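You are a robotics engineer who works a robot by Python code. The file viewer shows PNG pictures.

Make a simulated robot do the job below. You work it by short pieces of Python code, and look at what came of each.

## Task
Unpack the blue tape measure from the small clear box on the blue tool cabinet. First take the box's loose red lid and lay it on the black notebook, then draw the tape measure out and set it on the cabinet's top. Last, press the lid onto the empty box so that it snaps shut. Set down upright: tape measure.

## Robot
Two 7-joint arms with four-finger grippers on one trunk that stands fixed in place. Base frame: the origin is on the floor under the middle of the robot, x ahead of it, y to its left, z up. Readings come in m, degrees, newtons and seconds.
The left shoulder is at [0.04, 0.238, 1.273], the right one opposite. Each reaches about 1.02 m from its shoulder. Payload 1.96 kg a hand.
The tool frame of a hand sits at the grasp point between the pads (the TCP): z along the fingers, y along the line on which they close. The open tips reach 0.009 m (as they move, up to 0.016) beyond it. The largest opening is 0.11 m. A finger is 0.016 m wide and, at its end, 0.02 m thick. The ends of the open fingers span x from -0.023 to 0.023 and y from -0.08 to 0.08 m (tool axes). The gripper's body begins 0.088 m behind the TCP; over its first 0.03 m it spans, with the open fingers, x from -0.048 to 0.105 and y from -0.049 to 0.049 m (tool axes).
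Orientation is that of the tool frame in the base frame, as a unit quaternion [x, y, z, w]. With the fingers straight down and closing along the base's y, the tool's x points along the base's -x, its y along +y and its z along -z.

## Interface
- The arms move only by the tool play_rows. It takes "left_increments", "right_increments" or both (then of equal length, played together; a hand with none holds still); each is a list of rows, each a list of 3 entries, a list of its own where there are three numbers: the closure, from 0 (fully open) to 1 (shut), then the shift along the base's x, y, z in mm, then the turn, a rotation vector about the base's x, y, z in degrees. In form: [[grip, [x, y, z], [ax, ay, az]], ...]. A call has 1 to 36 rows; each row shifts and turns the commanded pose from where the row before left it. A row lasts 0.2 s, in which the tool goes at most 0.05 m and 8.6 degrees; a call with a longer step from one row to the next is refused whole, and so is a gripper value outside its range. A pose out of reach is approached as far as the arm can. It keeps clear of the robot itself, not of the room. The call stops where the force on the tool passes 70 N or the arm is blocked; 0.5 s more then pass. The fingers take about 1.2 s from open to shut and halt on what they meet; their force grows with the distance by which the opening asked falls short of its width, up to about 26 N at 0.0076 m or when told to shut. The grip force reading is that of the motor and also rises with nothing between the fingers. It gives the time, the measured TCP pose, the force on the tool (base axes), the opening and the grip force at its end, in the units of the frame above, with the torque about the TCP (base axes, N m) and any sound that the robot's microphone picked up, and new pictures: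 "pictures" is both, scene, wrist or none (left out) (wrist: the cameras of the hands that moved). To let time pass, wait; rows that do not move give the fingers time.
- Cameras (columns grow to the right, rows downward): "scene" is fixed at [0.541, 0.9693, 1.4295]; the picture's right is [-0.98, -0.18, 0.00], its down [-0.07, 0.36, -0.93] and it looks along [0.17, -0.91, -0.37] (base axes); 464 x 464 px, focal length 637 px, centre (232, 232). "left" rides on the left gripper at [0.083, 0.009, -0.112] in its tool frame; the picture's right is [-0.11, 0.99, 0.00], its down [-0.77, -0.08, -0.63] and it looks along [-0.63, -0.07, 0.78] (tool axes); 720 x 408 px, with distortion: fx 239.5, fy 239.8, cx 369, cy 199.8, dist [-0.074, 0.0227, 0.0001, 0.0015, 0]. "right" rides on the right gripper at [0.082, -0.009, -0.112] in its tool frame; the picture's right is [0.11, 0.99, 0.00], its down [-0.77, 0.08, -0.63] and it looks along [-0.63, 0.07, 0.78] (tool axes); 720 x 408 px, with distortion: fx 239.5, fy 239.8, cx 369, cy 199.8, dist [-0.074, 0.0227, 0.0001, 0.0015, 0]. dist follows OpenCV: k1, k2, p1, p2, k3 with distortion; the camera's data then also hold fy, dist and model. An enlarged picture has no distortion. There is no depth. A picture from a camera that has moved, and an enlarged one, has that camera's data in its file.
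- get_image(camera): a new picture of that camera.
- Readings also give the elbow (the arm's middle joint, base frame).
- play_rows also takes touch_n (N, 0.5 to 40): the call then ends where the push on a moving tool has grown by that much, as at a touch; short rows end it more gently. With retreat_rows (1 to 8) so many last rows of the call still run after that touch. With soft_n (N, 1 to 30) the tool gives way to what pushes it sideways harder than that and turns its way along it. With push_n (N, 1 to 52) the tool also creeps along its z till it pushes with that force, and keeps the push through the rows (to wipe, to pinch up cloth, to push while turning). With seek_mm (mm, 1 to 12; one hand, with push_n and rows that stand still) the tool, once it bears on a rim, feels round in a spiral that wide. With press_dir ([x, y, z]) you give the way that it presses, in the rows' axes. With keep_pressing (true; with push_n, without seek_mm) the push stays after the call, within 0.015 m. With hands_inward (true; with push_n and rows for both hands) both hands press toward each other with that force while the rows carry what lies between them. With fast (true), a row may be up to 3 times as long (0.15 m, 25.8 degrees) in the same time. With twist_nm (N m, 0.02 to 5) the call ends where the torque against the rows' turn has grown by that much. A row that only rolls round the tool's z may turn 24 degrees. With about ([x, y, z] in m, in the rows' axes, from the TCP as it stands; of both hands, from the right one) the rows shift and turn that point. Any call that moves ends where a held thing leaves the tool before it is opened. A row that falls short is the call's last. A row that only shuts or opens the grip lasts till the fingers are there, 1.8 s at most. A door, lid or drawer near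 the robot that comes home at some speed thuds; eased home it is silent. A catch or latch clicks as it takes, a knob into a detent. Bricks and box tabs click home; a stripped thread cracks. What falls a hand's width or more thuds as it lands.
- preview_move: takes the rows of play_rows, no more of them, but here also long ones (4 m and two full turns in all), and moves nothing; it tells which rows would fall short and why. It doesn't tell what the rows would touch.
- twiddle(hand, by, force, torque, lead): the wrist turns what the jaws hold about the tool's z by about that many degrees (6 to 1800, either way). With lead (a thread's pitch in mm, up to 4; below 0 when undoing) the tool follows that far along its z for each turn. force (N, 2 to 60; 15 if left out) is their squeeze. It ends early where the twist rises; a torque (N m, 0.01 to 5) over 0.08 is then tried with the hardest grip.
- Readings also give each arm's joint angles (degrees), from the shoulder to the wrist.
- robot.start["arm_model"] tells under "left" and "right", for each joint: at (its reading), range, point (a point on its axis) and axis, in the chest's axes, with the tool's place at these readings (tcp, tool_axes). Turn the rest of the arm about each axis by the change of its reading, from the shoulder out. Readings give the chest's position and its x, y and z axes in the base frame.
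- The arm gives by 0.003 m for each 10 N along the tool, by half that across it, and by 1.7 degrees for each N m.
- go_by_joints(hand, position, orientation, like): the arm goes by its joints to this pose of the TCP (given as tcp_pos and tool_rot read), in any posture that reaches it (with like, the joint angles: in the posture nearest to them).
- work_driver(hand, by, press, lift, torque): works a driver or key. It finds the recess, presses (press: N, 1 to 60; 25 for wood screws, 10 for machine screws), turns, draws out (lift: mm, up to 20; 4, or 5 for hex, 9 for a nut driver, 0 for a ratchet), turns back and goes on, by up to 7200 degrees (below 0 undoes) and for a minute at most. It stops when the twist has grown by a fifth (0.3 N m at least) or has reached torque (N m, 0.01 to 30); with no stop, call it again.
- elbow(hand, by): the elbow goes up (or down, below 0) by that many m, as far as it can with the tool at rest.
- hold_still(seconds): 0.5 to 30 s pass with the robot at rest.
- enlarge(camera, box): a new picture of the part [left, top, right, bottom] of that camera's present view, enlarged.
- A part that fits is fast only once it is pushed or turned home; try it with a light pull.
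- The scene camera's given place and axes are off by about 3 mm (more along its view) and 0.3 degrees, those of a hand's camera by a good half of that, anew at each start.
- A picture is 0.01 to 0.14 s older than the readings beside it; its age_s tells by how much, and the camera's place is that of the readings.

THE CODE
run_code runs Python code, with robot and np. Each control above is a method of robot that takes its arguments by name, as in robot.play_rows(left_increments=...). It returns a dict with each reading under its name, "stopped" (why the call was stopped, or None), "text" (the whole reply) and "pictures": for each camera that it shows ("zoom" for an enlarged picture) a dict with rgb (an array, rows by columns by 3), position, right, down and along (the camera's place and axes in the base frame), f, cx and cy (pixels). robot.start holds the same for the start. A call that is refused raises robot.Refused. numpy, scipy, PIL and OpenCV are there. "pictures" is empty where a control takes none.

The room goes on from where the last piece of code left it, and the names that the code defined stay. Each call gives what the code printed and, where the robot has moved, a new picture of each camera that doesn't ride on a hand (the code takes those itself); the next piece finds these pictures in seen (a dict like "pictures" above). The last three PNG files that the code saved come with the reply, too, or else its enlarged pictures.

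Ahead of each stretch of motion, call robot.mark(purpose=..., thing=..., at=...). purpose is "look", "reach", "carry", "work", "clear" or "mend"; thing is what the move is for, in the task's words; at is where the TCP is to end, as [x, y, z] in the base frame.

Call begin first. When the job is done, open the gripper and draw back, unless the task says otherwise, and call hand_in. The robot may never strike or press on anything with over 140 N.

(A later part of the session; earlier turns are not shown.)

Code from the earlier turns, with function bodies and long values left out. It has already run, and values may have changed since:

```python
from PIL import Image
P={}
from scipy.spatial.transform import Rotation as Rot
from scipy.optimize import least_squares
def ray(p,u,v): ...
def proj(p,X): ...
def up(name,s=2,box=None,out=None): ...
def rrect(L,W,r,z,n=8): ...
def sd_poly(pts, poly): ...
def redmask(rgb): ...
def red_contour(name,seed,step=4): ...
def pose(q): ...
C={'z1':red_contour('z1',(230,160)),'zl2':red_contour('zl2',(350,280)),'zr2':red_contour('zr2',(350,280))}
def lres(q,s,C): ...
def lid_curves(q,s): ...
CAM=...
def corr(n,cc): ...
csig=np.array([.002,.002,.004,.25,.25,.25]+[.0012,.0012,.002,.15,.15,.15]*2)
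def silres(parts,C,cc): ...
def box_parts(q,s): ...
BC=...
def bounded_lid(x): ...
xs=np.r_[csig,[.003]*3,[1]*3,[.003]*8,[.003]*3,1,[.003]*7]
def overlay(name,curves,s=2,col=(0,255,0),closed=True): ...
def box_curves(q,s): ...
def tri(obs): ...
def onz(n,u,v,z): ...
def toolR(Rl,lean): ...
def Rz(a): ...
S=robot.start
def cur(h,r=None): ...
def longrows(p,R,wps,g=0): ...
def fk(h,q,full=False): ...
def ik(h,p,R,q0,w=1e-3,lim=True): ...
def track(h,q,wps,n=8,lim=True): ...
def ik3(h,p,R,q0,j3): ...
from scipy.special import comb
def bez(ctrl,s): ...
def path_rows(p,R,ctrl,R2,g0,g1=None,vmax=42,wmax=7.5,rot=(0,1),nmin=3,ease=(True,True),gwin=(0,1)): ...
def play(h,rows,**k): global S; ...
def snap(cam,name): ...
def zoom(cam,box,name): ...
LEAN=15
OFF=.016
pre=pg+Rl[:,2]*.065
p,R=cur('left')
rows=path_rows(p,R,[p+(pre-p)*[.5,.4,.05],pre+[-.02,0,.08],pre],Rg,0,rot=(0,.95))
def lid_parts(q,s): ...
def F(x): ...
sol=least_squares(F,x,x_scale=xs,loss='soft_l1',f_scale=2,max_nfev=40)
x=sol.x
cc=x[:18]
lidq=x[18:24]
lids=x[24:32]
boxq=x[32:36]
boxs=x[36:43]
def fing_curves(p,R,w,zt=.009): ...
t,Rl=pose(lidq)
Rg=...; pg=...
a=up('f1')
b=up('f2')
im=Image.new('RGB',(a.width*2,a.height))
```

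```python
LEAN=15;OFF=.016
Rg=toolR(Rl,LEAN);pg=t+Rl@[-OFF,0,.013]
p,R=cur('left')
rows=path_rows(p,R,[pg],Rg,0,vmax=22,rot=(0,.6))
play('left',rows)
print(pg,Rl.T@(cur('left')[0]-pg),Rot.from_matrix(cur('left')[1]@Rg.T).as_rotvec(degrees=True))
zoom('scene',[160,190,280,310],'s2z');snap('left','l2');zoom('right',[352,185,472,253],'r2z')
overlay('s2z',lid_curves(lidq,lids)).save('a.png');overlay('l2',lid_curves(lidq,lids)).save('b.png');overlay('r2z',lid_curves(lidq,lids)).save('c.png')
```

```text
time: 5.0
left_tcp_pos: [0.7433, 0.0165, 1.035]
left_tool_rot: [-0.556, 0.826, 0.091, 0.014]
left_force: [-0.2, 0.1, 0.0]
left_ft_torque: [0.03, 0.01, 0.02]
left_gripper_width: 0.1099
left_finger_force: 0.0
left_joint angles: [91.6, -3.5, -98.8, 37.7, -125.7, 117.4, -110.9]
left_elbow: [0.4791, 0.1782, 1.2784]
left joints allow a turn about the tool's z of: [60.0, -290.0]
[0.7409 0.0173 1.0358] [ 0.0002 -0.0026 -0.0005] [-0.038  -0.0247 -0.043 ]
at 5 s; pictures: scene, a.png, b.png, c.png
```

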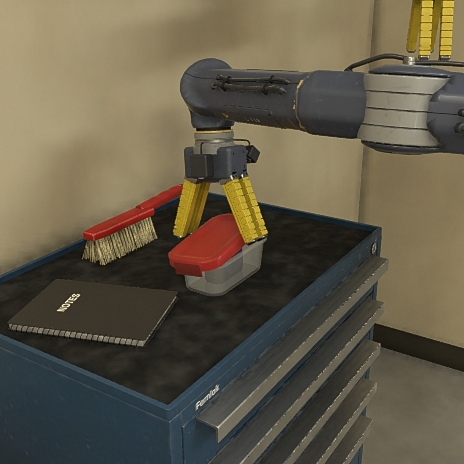

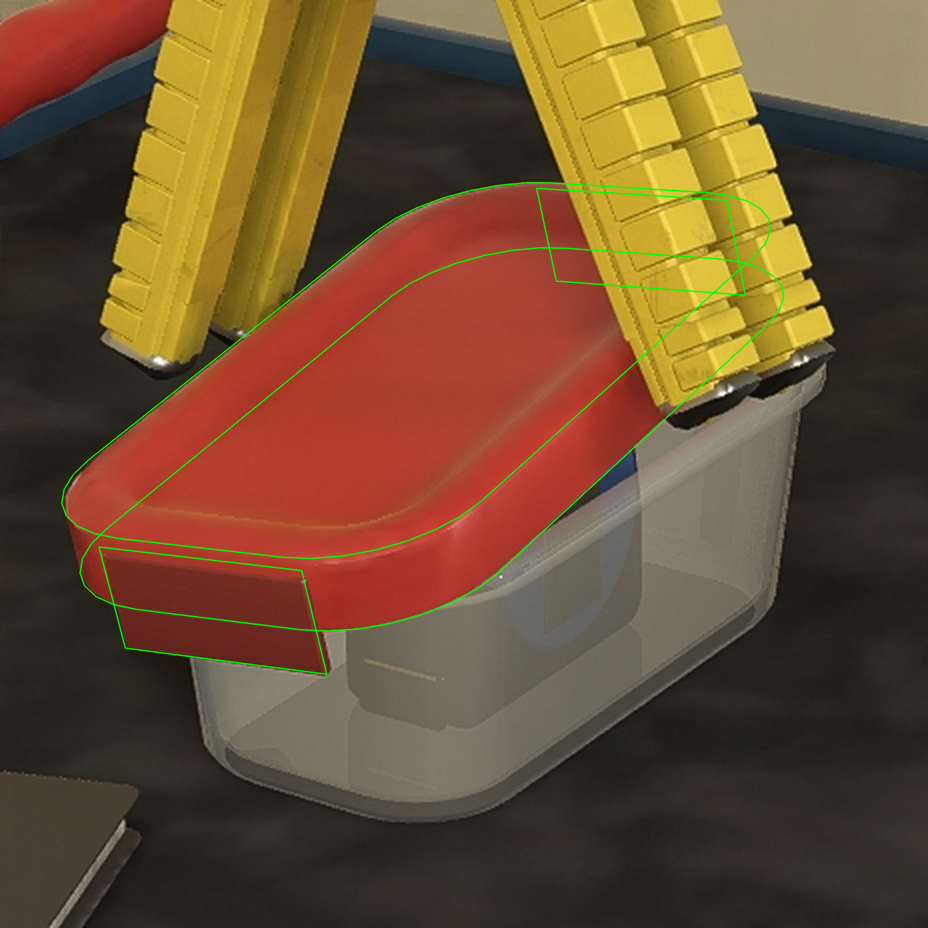

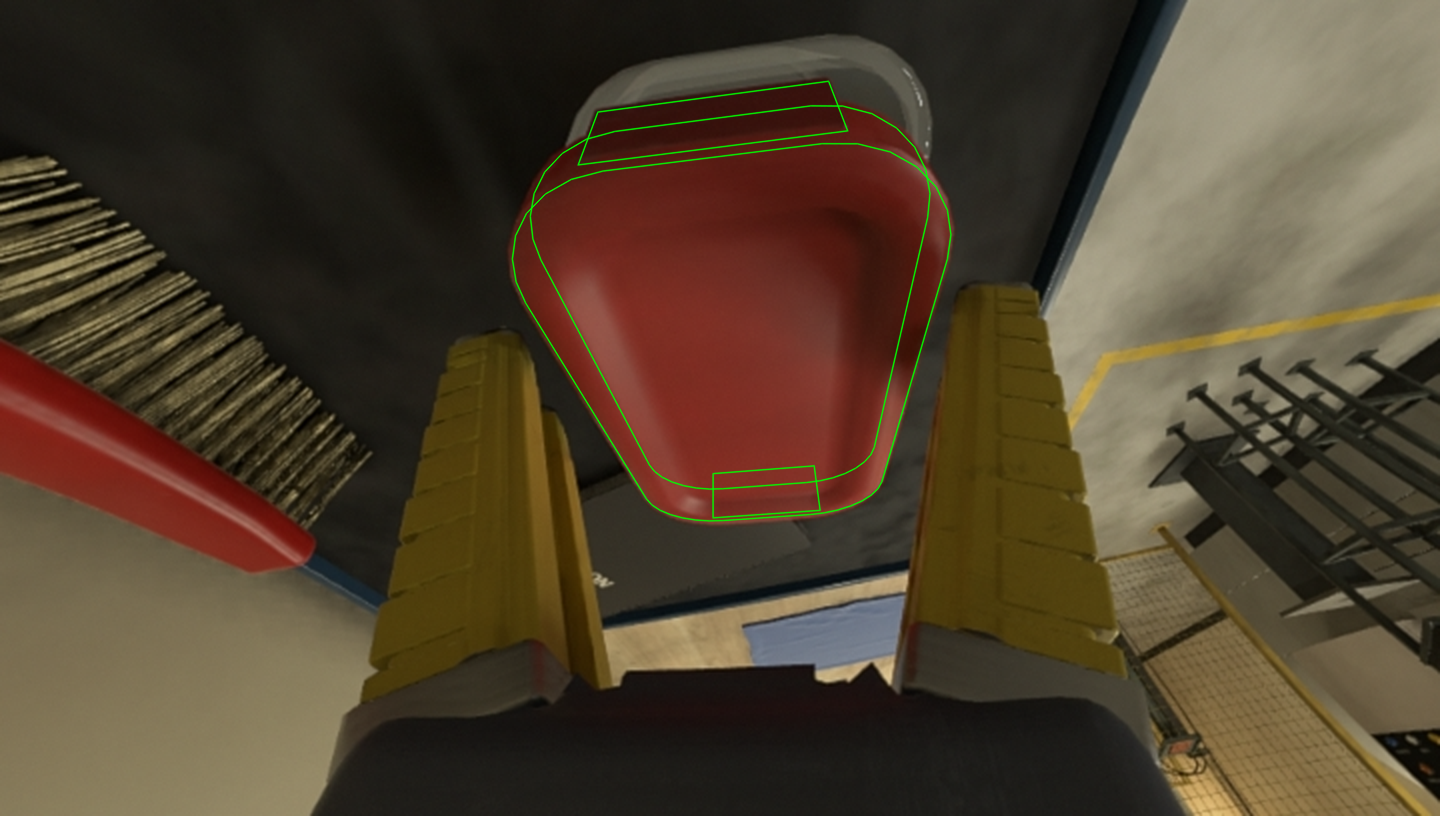

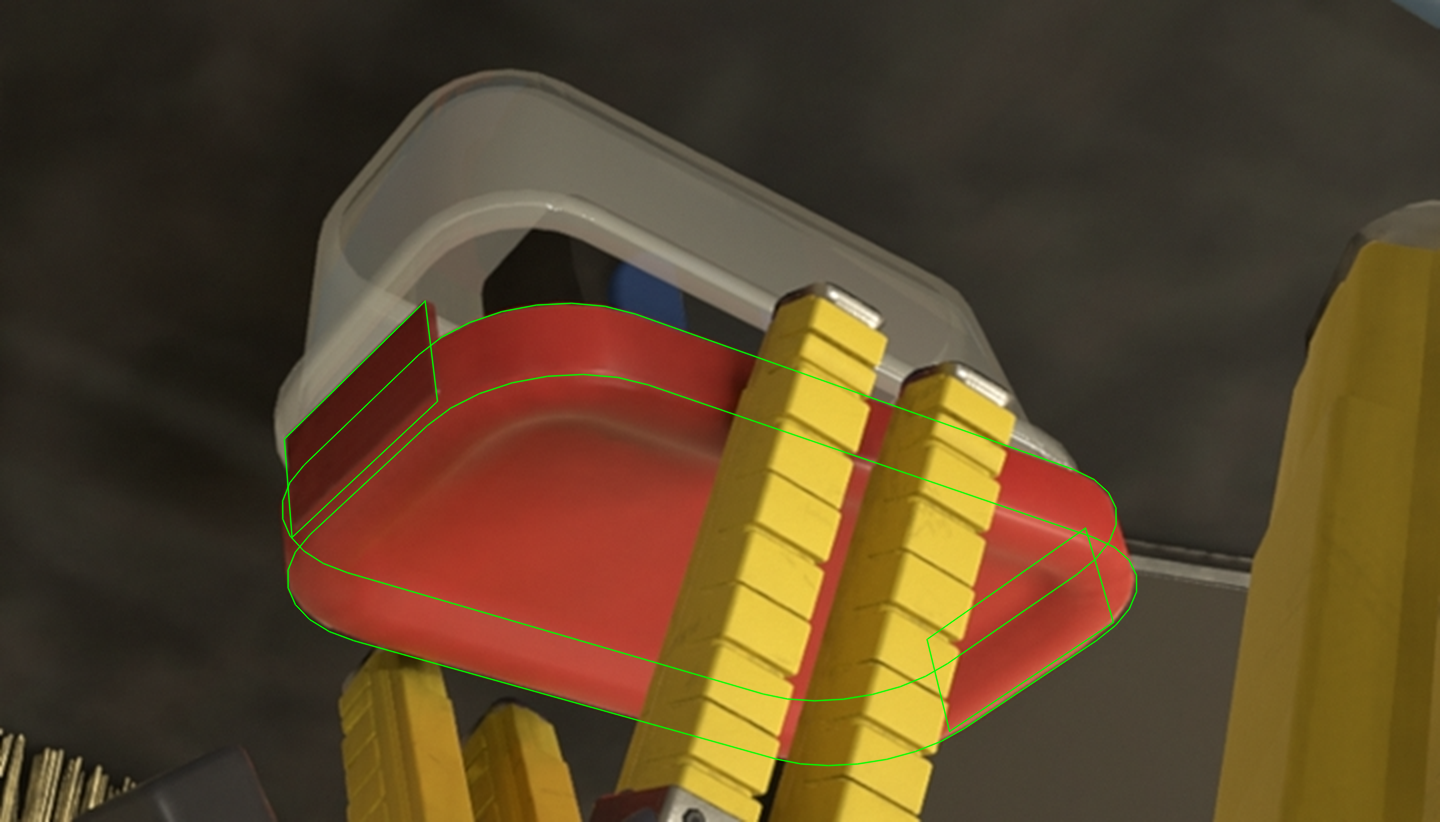

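```python
C['l2']=red_contour('l2',(370,150),step=5)
d=Rl[:,1]*2.2
play('left',[[0.03,[float(v) for v in d],[0,0,0]],[0.19,[0,0,0],[0,0,0]],[0.19,[0,0,0],[0,0,0]]])
zoom('scene',[160,190,280,310],'s3z');snap('left','l3');zoom('right',[352,185,472,253],'r3z')
overlay('s3z',lid_curves(lidq,lids)).save('a.png');overlay('l3',lid_curves(lidq,lids)).save('b.png');overlay('r3z',lid_curves(lidq,lids)).save('c.png')
```

```text
time: 6.1
left_tcp_pos: [0.7403, 0.0174, 1.0367]
left_tool_rot: [-0.557, 0.825, 0.091, 0.014]
left_force: [0.3, 0.1, -0.5]
left_mean force: [0.18, -0.27, 0.34]
left_ft_torque: [0.04, -0.07, -0.01]
left_gripper_width: 0.0986
left_finger_force: 19.9
left_joint angles: [91.7, -2.9, -98.7, 39.1, -125.8, 117.5, -109.9]
left_elbow: [0.4783, 0.1855, 1.2798]
left joints allow a turn about the tool's z of: [60.0, -290.0]
at 6 s; pictures: scene, a.png, b.png, c.png
```

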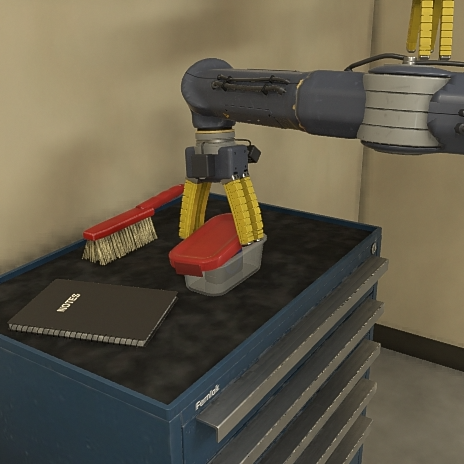

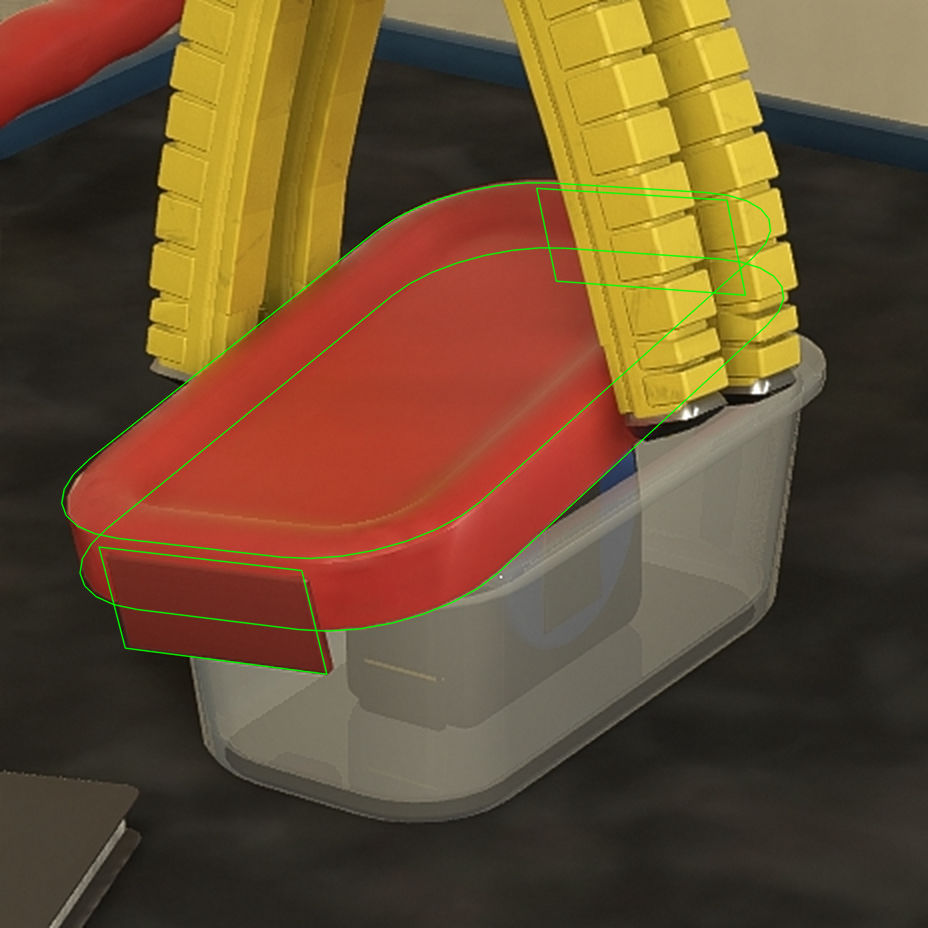

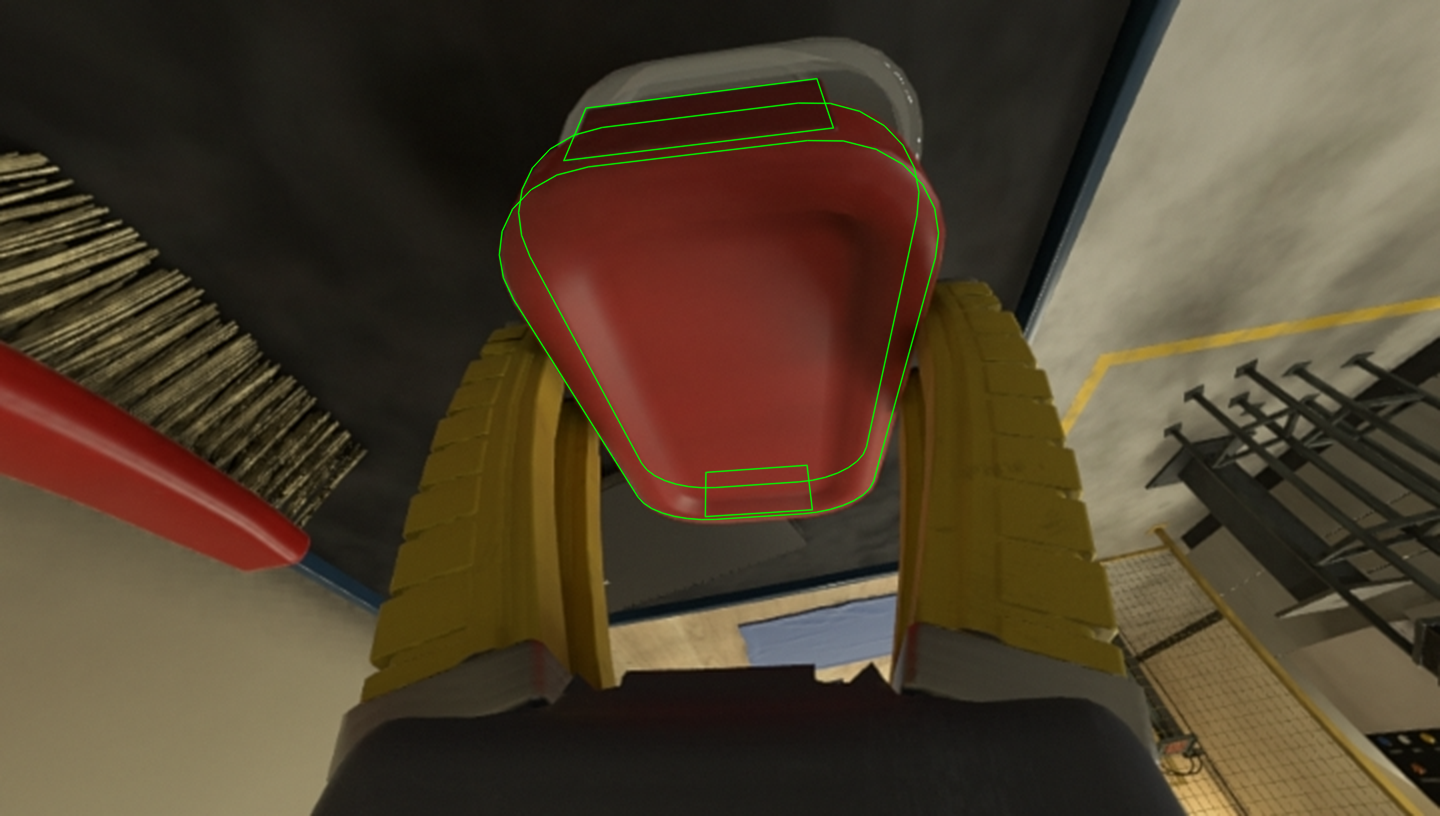

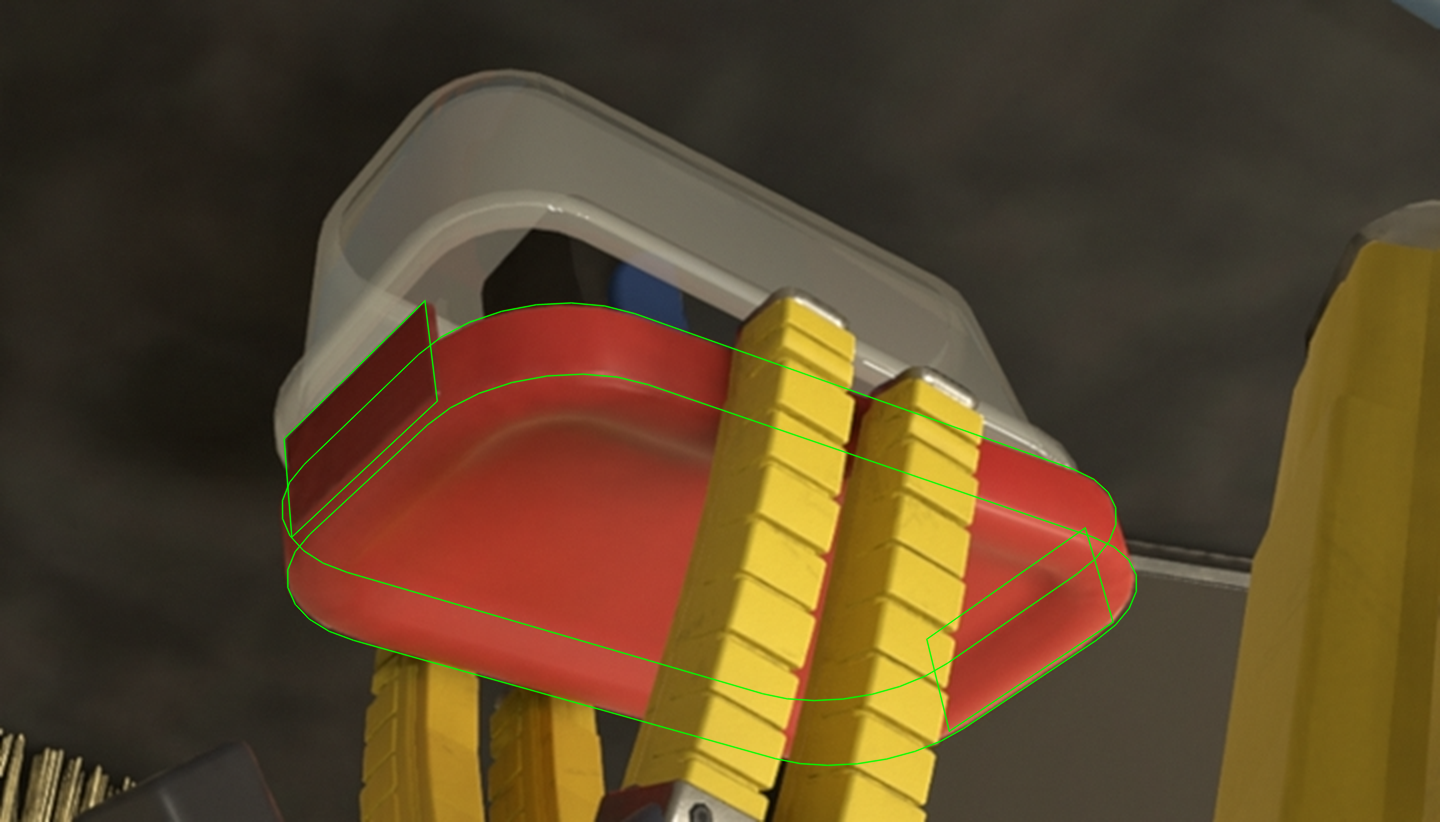

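```python
p,R=cur('left')
YN=14
pn=np.array([0.886,0.183,0.973+.009+.014])-Rz(YN)[:,0]*OFF;Rn=toolR(Rz(YN),LEAN)
end=pn+[0,0,.014]
rows=path_rows(p,R,[p+[0,0,.075],p+[0.0,0.02,.085],end+[-.05,0.01,.10],end+[-.006,0,.06],end],Rn,.19,rot=(.08,.88),vmax=30)
# clearance check of lid underside over box / tape measure
def roll(p,R,rows):
    out=[]
    for g,d,w in rows:
        p=p+np.array(d)/1000;R=Rot.from_rotvec(w,degrees=True).as_matrix()@R;out.append((p,R))
    return out
pts=np.vstack(lid_parts(lidq,lids));loc=(pts-p)@R
Rb=Rz(boxq[3])
for pp,RR in roll(p,R,rows):
    w=loc@RR.T+pp;b=(w-boxq[:3])@Rb
    m=(abs(b[:,0])<.09)&(abs(b[:,1])<.055)
    print(pp,round(w[m,2].min(),3) if m.any() else None)
print(len(rows),robot.preview_move(left_increments=rows)['text'])
```

```text
[0.7403 0.0175 1.0445] 1.013
[0.7407 0.0193 1.0633] 1.032
[0.7449 0.0306 1.0879] 1.058
[0.7542 0.0503 1.1002] 1.083
[0.765  0.0701 1.1042] 1.087
[0.7771 0.0901 1.1044] 1.087
[0.7904 0.1099 1.1018] 1.083
[0.805  0.1293 1.0965] 1.077
[0.8212 0.1481 1.0877] 1.067
[0.8388 0.1647 1.074 ] None
[0.8552 0.1755 1.0544] None
[0.8661 0.179  1.0314] None
[0.8697 0.1792 1.0159] None
[0.8705 0.1791 1.01  ] None
14 every row is in reach
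at 6 s; pictures: scene
```

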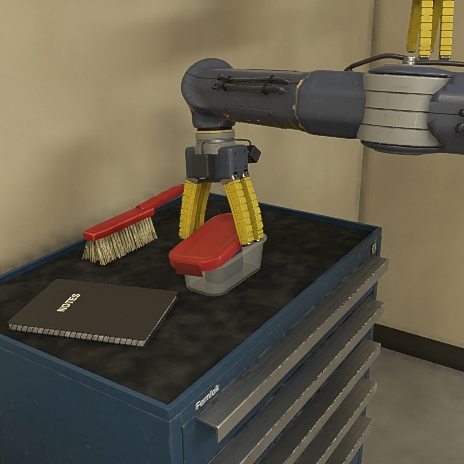

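```python
robot.mark(purpose='carry',thing='red lid',at=[float(v) for v in pn])
pG,RG=cur('left')
play('left',rows)
p,R=cur('left')
tl,Rl=pose(lidq)
t2=R@RG.T@(tl-pG)+p;R2=R@RG.T@Rl
lq2=np.r_[t2,Rot.from_matrix(R2).as_euler('ZYX',degrees=True)];print(lq2)
zoom('scene',[0,200,190,390],'s4z');snap('left','l4');zoom('scene',[175,205,275,305],'s4b')
overlay('s4z',lid_curves(lq2,lids)).save('a.png');overlay('l4',lid_curves(lq2,lids)).save('b.png');overlay('s4b',box_curves(boxq,boxs)).save('c.png')
```

```text
time: 9.4
left_tcp_pos: [0.8718, 0.1788, 1.0099]
left_tool_rot: [-0.122, 0.984, 0.015, 0.13]
left_force: [0.2, 0.0, -0.4]
left_ft_torque: [0.02, 0.01, -0.02]
left_gripper_width: 0.0986
left_finger_force: 19.6
left_joint angles: [87.9, 6.7, -95.2, 27.8, -120.4, 87.3, -168.8]
left_elbow: [0.484, 0.2555, 1.2521]
left joints allow a turn about the tool's z of: [0.0, -350.0]
[ 0.8878  0.182   0.9962 14.0135 -0.0656 -0.0662]
at 9 s; pictures: scene, a.png, b.png, c.png
```

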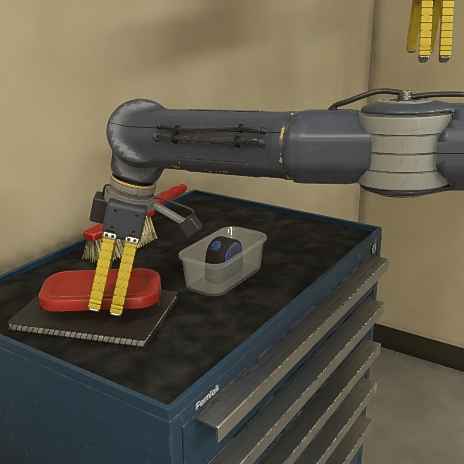

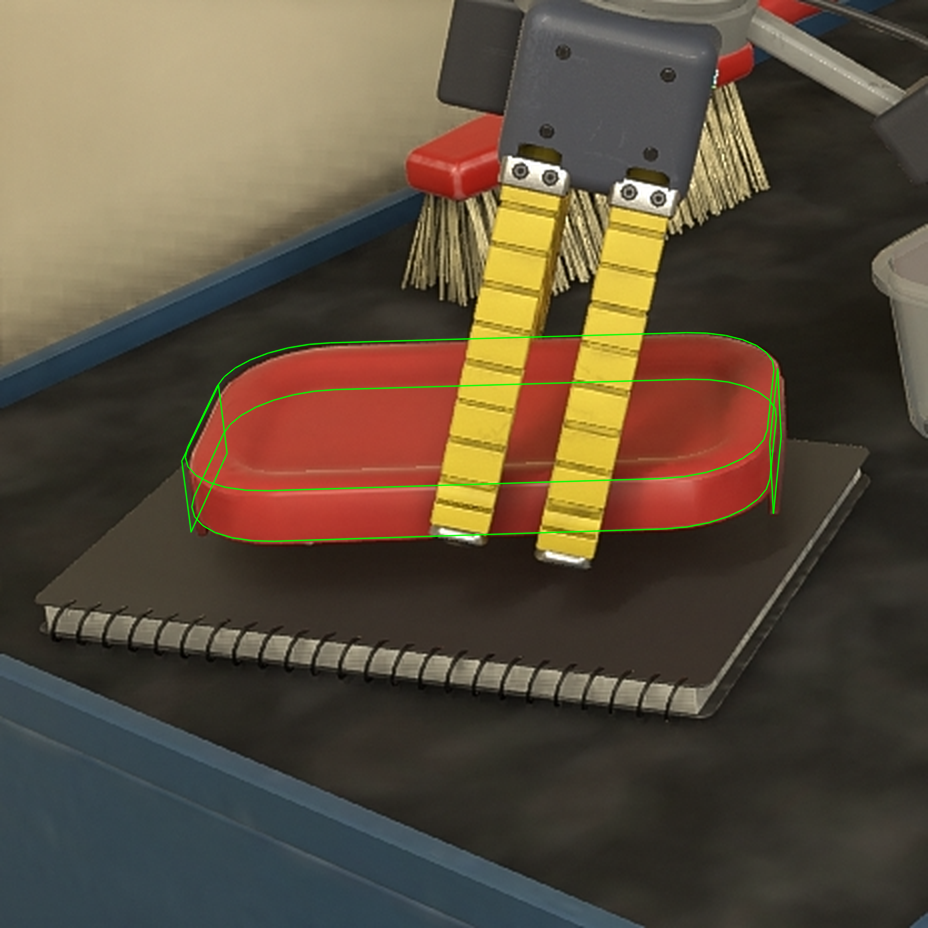

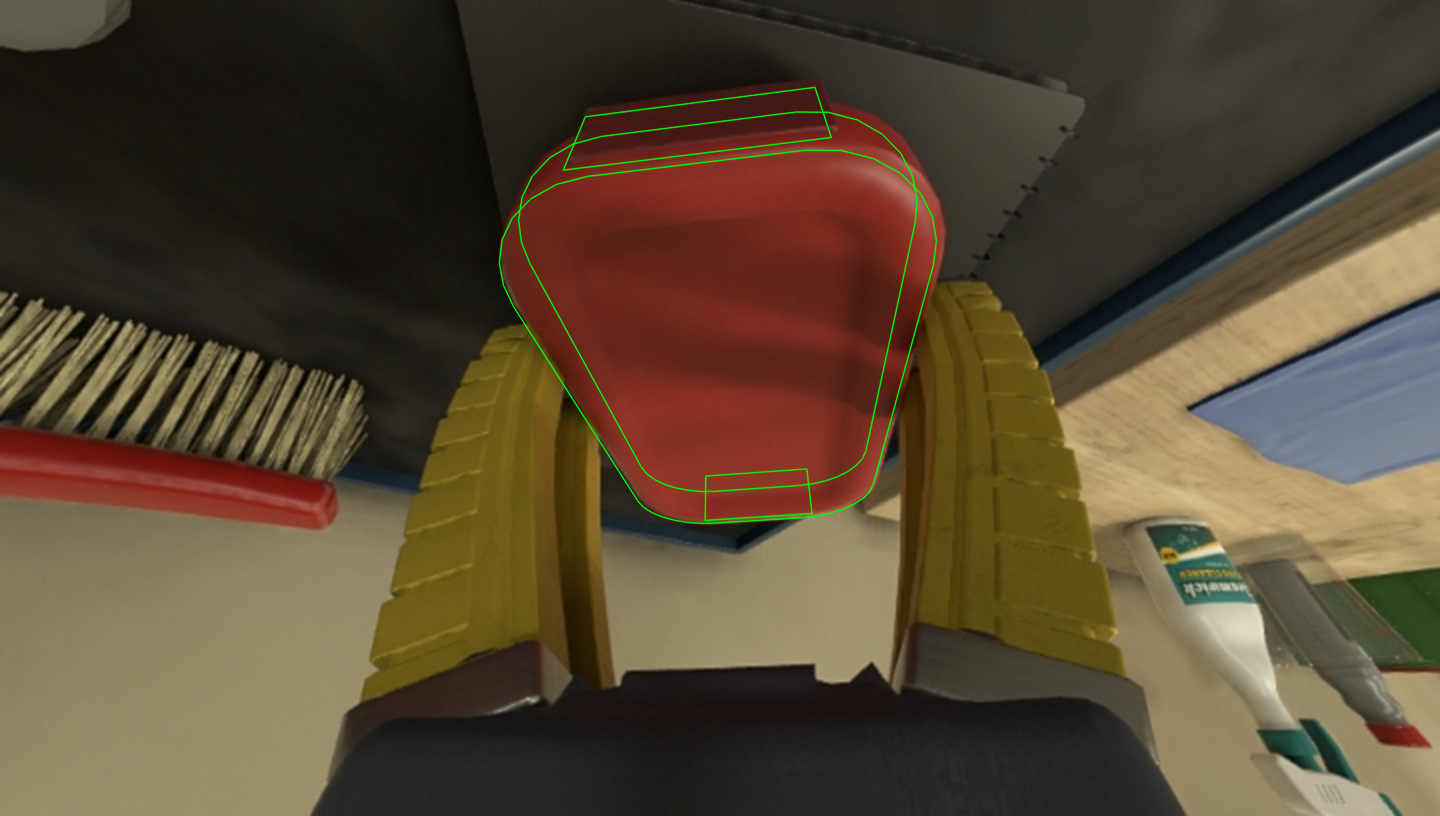

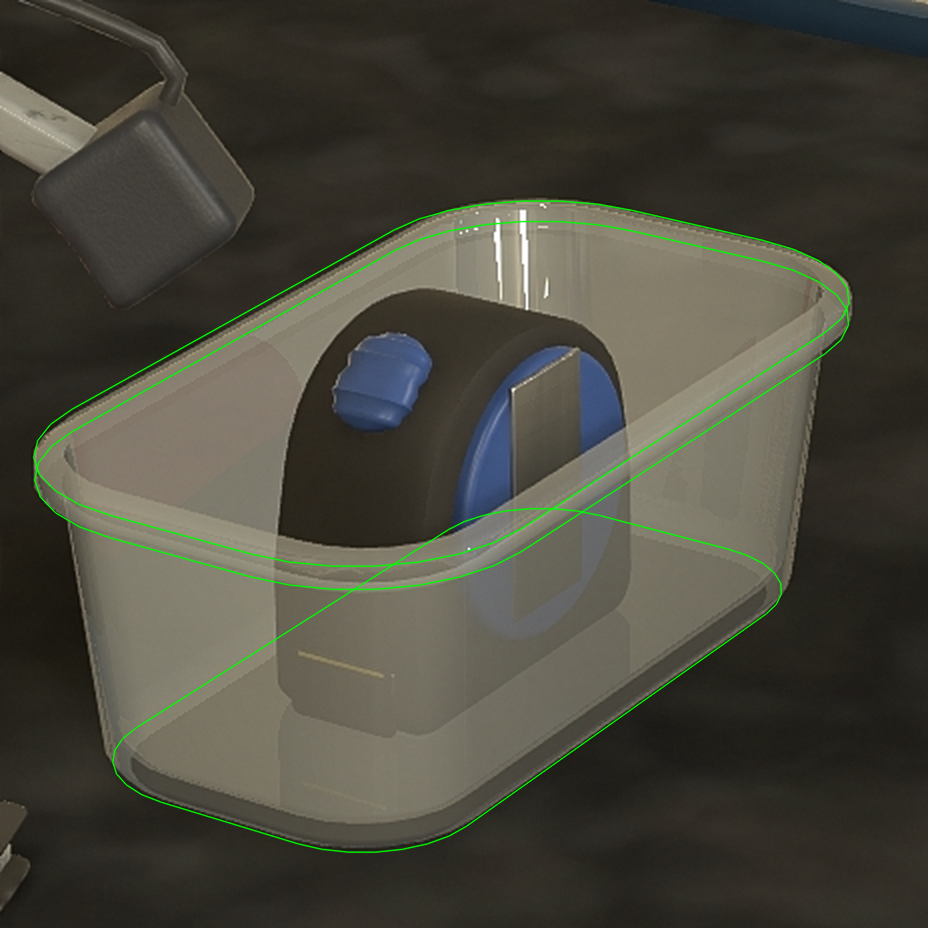

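```python
play('left',[[.19,[0,0,-5],[0,0,0]]]*2+[[.19,[0,0,-2],[0,0,0]]]*7,touch_n=3)
print(S['stopped'])
zoom('scene',[20,240,180,360],'s5z');snap('left','l5')
up('s5z',2,out='a.png');up('l5',2,out='b.png')
```

```text
time: 11.2
left_tcp_pos: [0.8723, 0.1795, 0.9953]
left_tool_rot: [-0.122, 0.984, 0.015, 0.131]
left_force: [-0.5, -0.6, 0.9]
left_ft_torque: [0.01, -0.09, -0.02]
left_gripper_width: 0.0986
left_finger_force: 19.9
left_joint angles: [86.8, 6.6, -95.2, 27.4, -120.4, 85.9, -168.2]
left_elbow: [0.4825, 0.2554, 1.2427]
left joints allow a turn about the tool's z of: [0.0, -350.0]
stopped in row 6 (left hand): the force on the tool changed by as much as was asked; the commanded pose now lies on the row's line, as far along as the tool got
stopped in row 6 (left hand): the force on the tool changed by as much as was asked; the commanded pose now lies on the row's line, as far along as the tool got
at 11 s; pictures: scene, a.png, b.png
```

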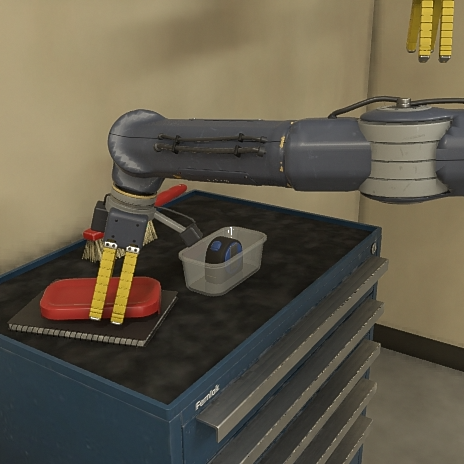

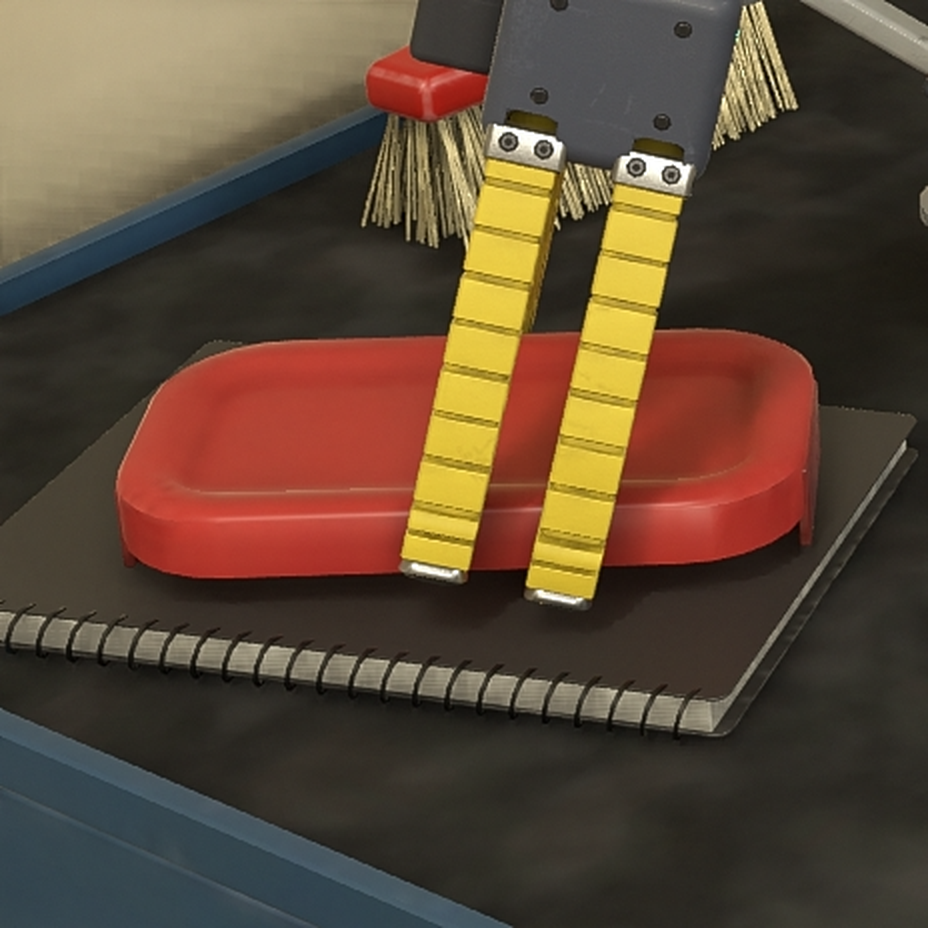

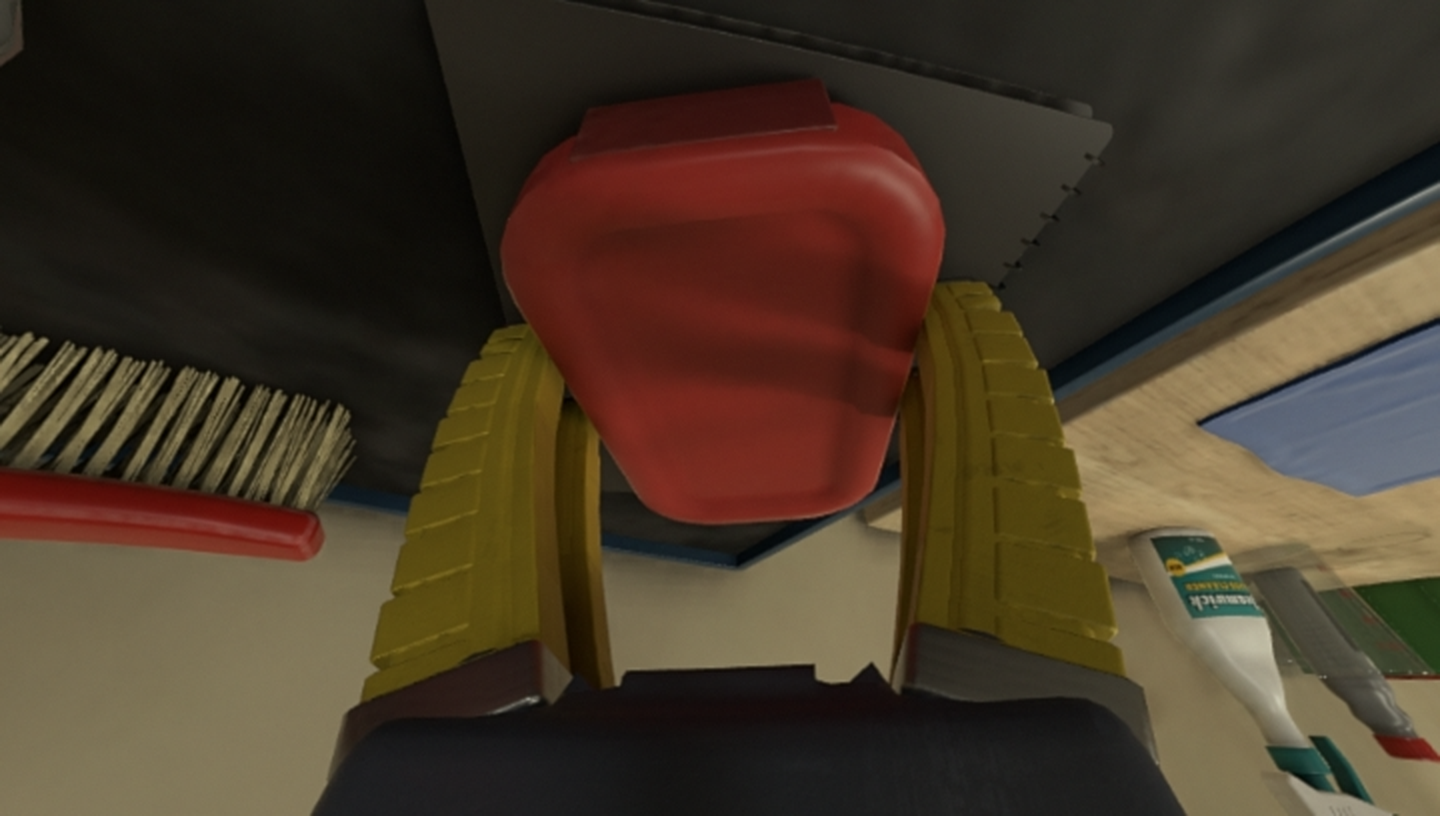

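```python
pN,RN=cur('left')
zoom('scene',[185,218,262,295],'s6t');zoom('right',[352,175,472,243],'r6t');zoom('scene',[175,212,272,309],'s6b')
up('s6t',2,out='a.png');overlay('r6t',box_curves(boxq,boxs)).save('b.png');up('r6t',2,out='c.png')
```

```text
at 11 s; pictures: a.png, b.png, c.png
```

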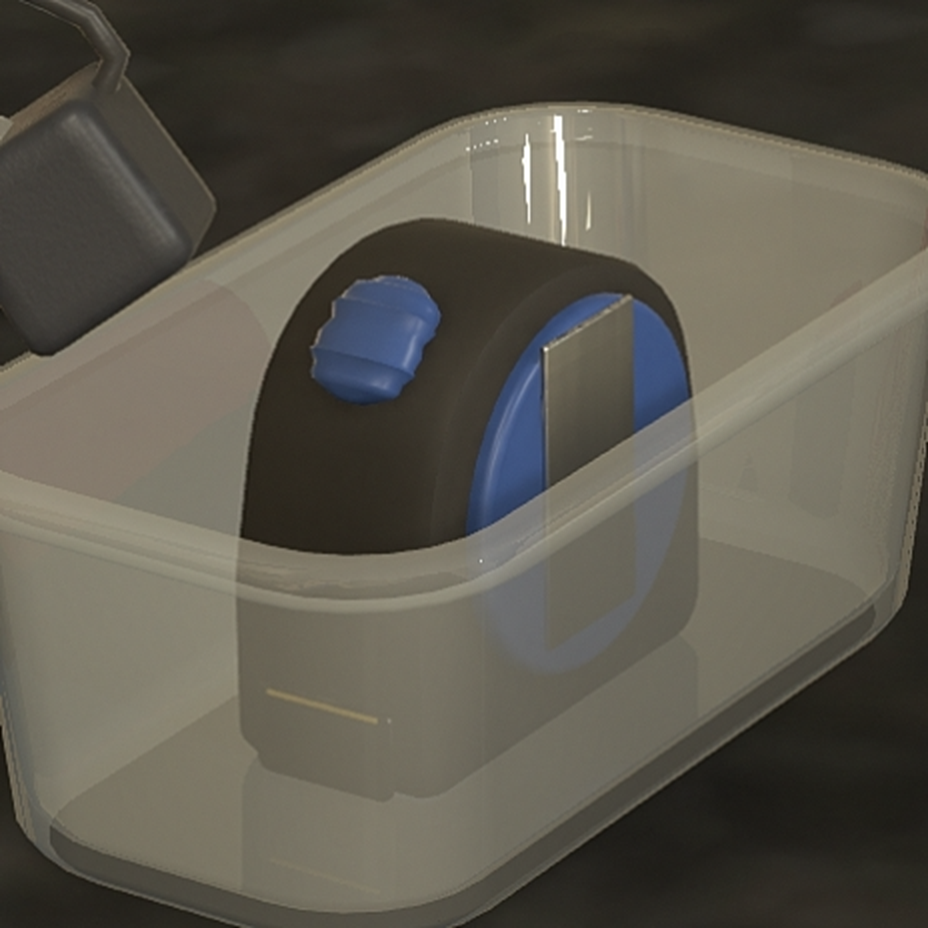

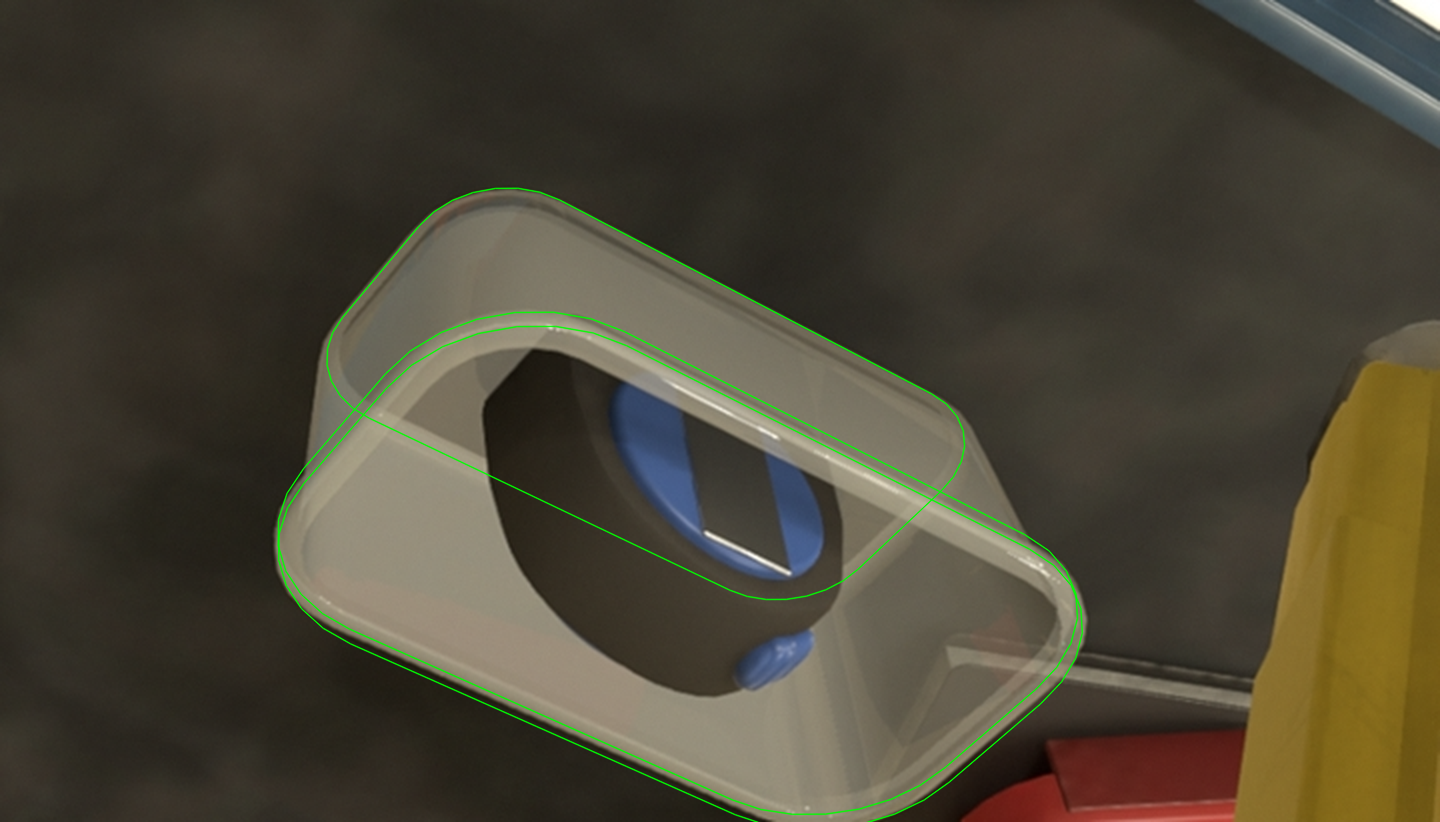

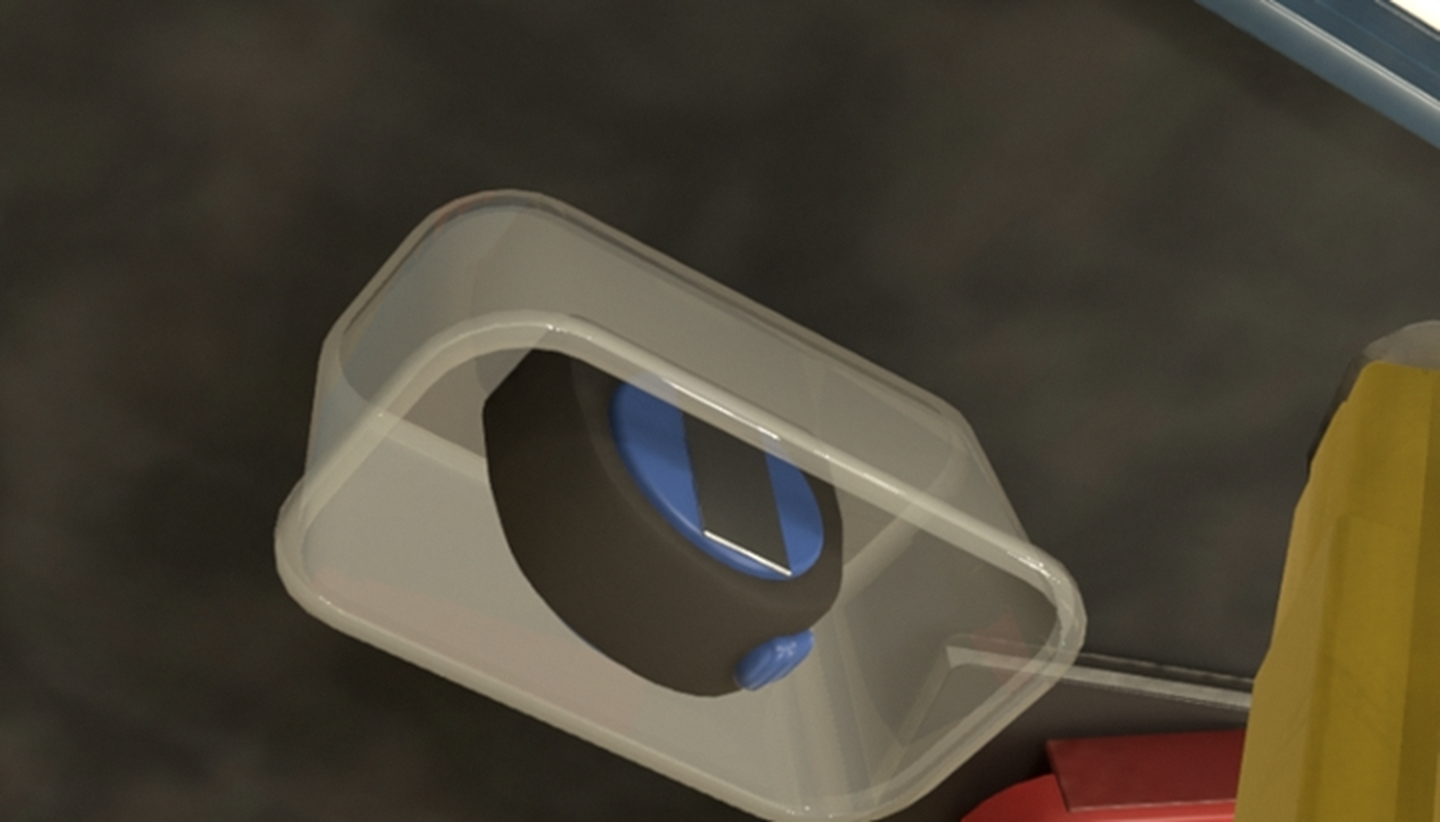

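```python
def tape_parts(q,s):
    x,y,z,yaw=q;L,T,H=s
    t,R=pose([x,y,z,yaw,0,0])
    def prof(e,yy):
        r=L/2-e
        pts=[[r*np.cos(a),yy,H-L/2+r*np.sin(a)] for a in np.linspace(0,np.pi,17)]
        pts+=[[-r,yy,.004+e],[-r+.004,yy,e],[r-.004,yy,e],[r,yy,.004+e]]
        return np.array(pts)
    return [np.vstack([prof(.003,T/2),prof(0,T/2-.003),prof(0,-T/2+.003),prof(.003,-T/2)])@R.T+t]
TC={'s6t':np.array([(240,720),(237,620),(242,510),(252,415),(275,345),(320,277),(375,232),(425,217),(500,232),(580,251),(635,268),(675,315),(692,390),(697,480),(697,600),(680,636),(560,716),(440,794)])/2,
'r6t':np.array([(510,372),(483,410),(488,485),(505,545),(545,605),(600,655),(660,686),(710,696),(835,605),(843,550),(838,490)])/2,
'zl2':np.array([(530,365),(548,300),(568,225),(595,206),(700,228),(800,251),(860,266),(878,292),(868,345),(858,395)])/2}
Rb=Rz(boxq[3])
sol=least_squares(lambda x:np.r_[silres(tape_parts(x[:4],x[4:]),TC,cc)],[.734,.024,.963,67.7,.07,.036,.068],x_scale=[.003]*3+[1]+[.003]*3)
tq,ts=sol.x[:4],sol.x[4:];print(tq,ts,np.sqrt(np.mean(sol.fun**2)),(tq[:3]-boxq[:3])@Rb)
for a,b in [((545,348),(790,573)),((630,296),(706,533))]:
    X,e=tri([('s6t',a[0]/2,a[1]/2),('r6t',b[0]/2,b[1]/2)]);print('clip',X,e,(X-tq[:3])@Rb)
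X,e=tri([('s6t',375/2,335/2),('r6t',778/2,662/2)]);print('btn',X,e,(X-tq[:3])@Rb)
tp=tape_parts(tq,ts)[0]
overlay('s6t',[tp[:21],tp[-21:]]).save('a.png');overlay('r6t',[tp[:21],tp[-21:]]).save('b.png')
# reach options for the right hand
for yaw in (67.7-90,67.7,67.7-180):
    Rt=toolR(Rz(yaw),0);pt=np.array([tq[0],tq[1],1.0])
    wps=[(pt+[0,0,.08],Rt),(pt,Rt),(pt+[0,0,.085],Rt),(np.array([.66,-.14,1.08]),Rt),(np.array([.66,-.14,.995]),Rt)]
    print(yaw,robot.preview_move(right_increments=longrows(*cur('right'),wps))['text'])
    track('right',S['right_joint angles'],wps)
```

```text
[ 0.7344  0.0242  0.9625 68.1974] [0.0715 0.0336 0.0678] 0.4619288498591839 [-0.     -0.0003  0.0023]
clip [0.7203 0.0412 1.0235] [0.2, 0.2] [0.0104 0.0196 0.0611]
clip [0.7123 0.0217 1.0237] [0.2, 0.2] [-0.0107  0.0196  0.0612]
btn [0.7428 0.0452 1.0256] [0.0, 0.0] [0.0226 0.0003 0.0631]
-22.299999999999997 every row is in reach
   [ 105.   -3. -122.   49.  -84.   92. -141.] 0.0 elbow [ 0.4706 -0.1896  1.3692]
   [  98.   -3. -123.   49.  -85.   85. -138.] 0.0 elbow [ 0.4785 -0.1881  1.3201]
   [ 105.   -3. -122.   49.  -84.   92. -142.] 0.0 elbow [ 0.4699 -0.1894  1.372 ]
   [ 113.   22. -124.   85.  -88.   81. -129.] 0.0 elbow [ 0.4355 -0.3772  1.4194]
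   [ 106.   21. -125.   85.  -92.   74. -124.] 0.0 elbow [ 0.452  -0.3739  1.3681]
67.7 right hand would fall short: row 1, 2, 3, 4, 5 (row 1: joint 7 at its end (1 is at the shoulder); short by 0.23 m and 37.0 degrees; another posture of the arm reaches the last pose)
   [ 118.    1. -137.   85.  -90.   48. -172.] 84.1 elbow [ 0.4417 -0.223   1.4613]
   [ 112.   -2. -140.   81.  -90.   44. -172.] 74.9 elbow [ 0.4595 -0.2047  1.4144]
   [ 119.    1. -136.   85.  -90.   48. -172.] 84.8 elbow [ 0.4405 -0.2241  1.464 ]
   [ 128.   14. -147.  105.  -93.   42. -172.] 68.5 elbow [ 0.4006 -0.3288  1.5159]
   [ 118.   14. -147.  101.  -97.   41. -172.] 55.9 elbow [ 0.4354 -0.3258  1.4552]
-112.3 right hand would fall short: row 3 (row 3: the arm would meet the other arm; short by 0.015 m and 0.0 degrees; another posture of the arm reaches the last pose)
   [ 106.   -4. -126.   49.  -79.   89.  -52.] 0.0 elbow [ 0.4682 -0.1843  1.3769]
   [ 100.   -4. -127.   49.  -80.   83.  -48.] 0.0 elbow [ 0.4769 -0.1826  1.328 ]
   [ 107.   -4. -126.   49.  -79.   90.  -52.] 0.0 elbow [ 0.4675 -0.1841  1.3796]
   [ 115.   20. -128.   85.  -83.   78.  -39.] 0.0 elbow [ 0.4331 -0.3674  1.4341]
   [ 108.   20. -130.   85.  -87.   71.  -34.] 0.0 elbow [ 0.4515 -0.3635  1.3832]
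at 11 s; pictures: scene, a.png, b.png
```

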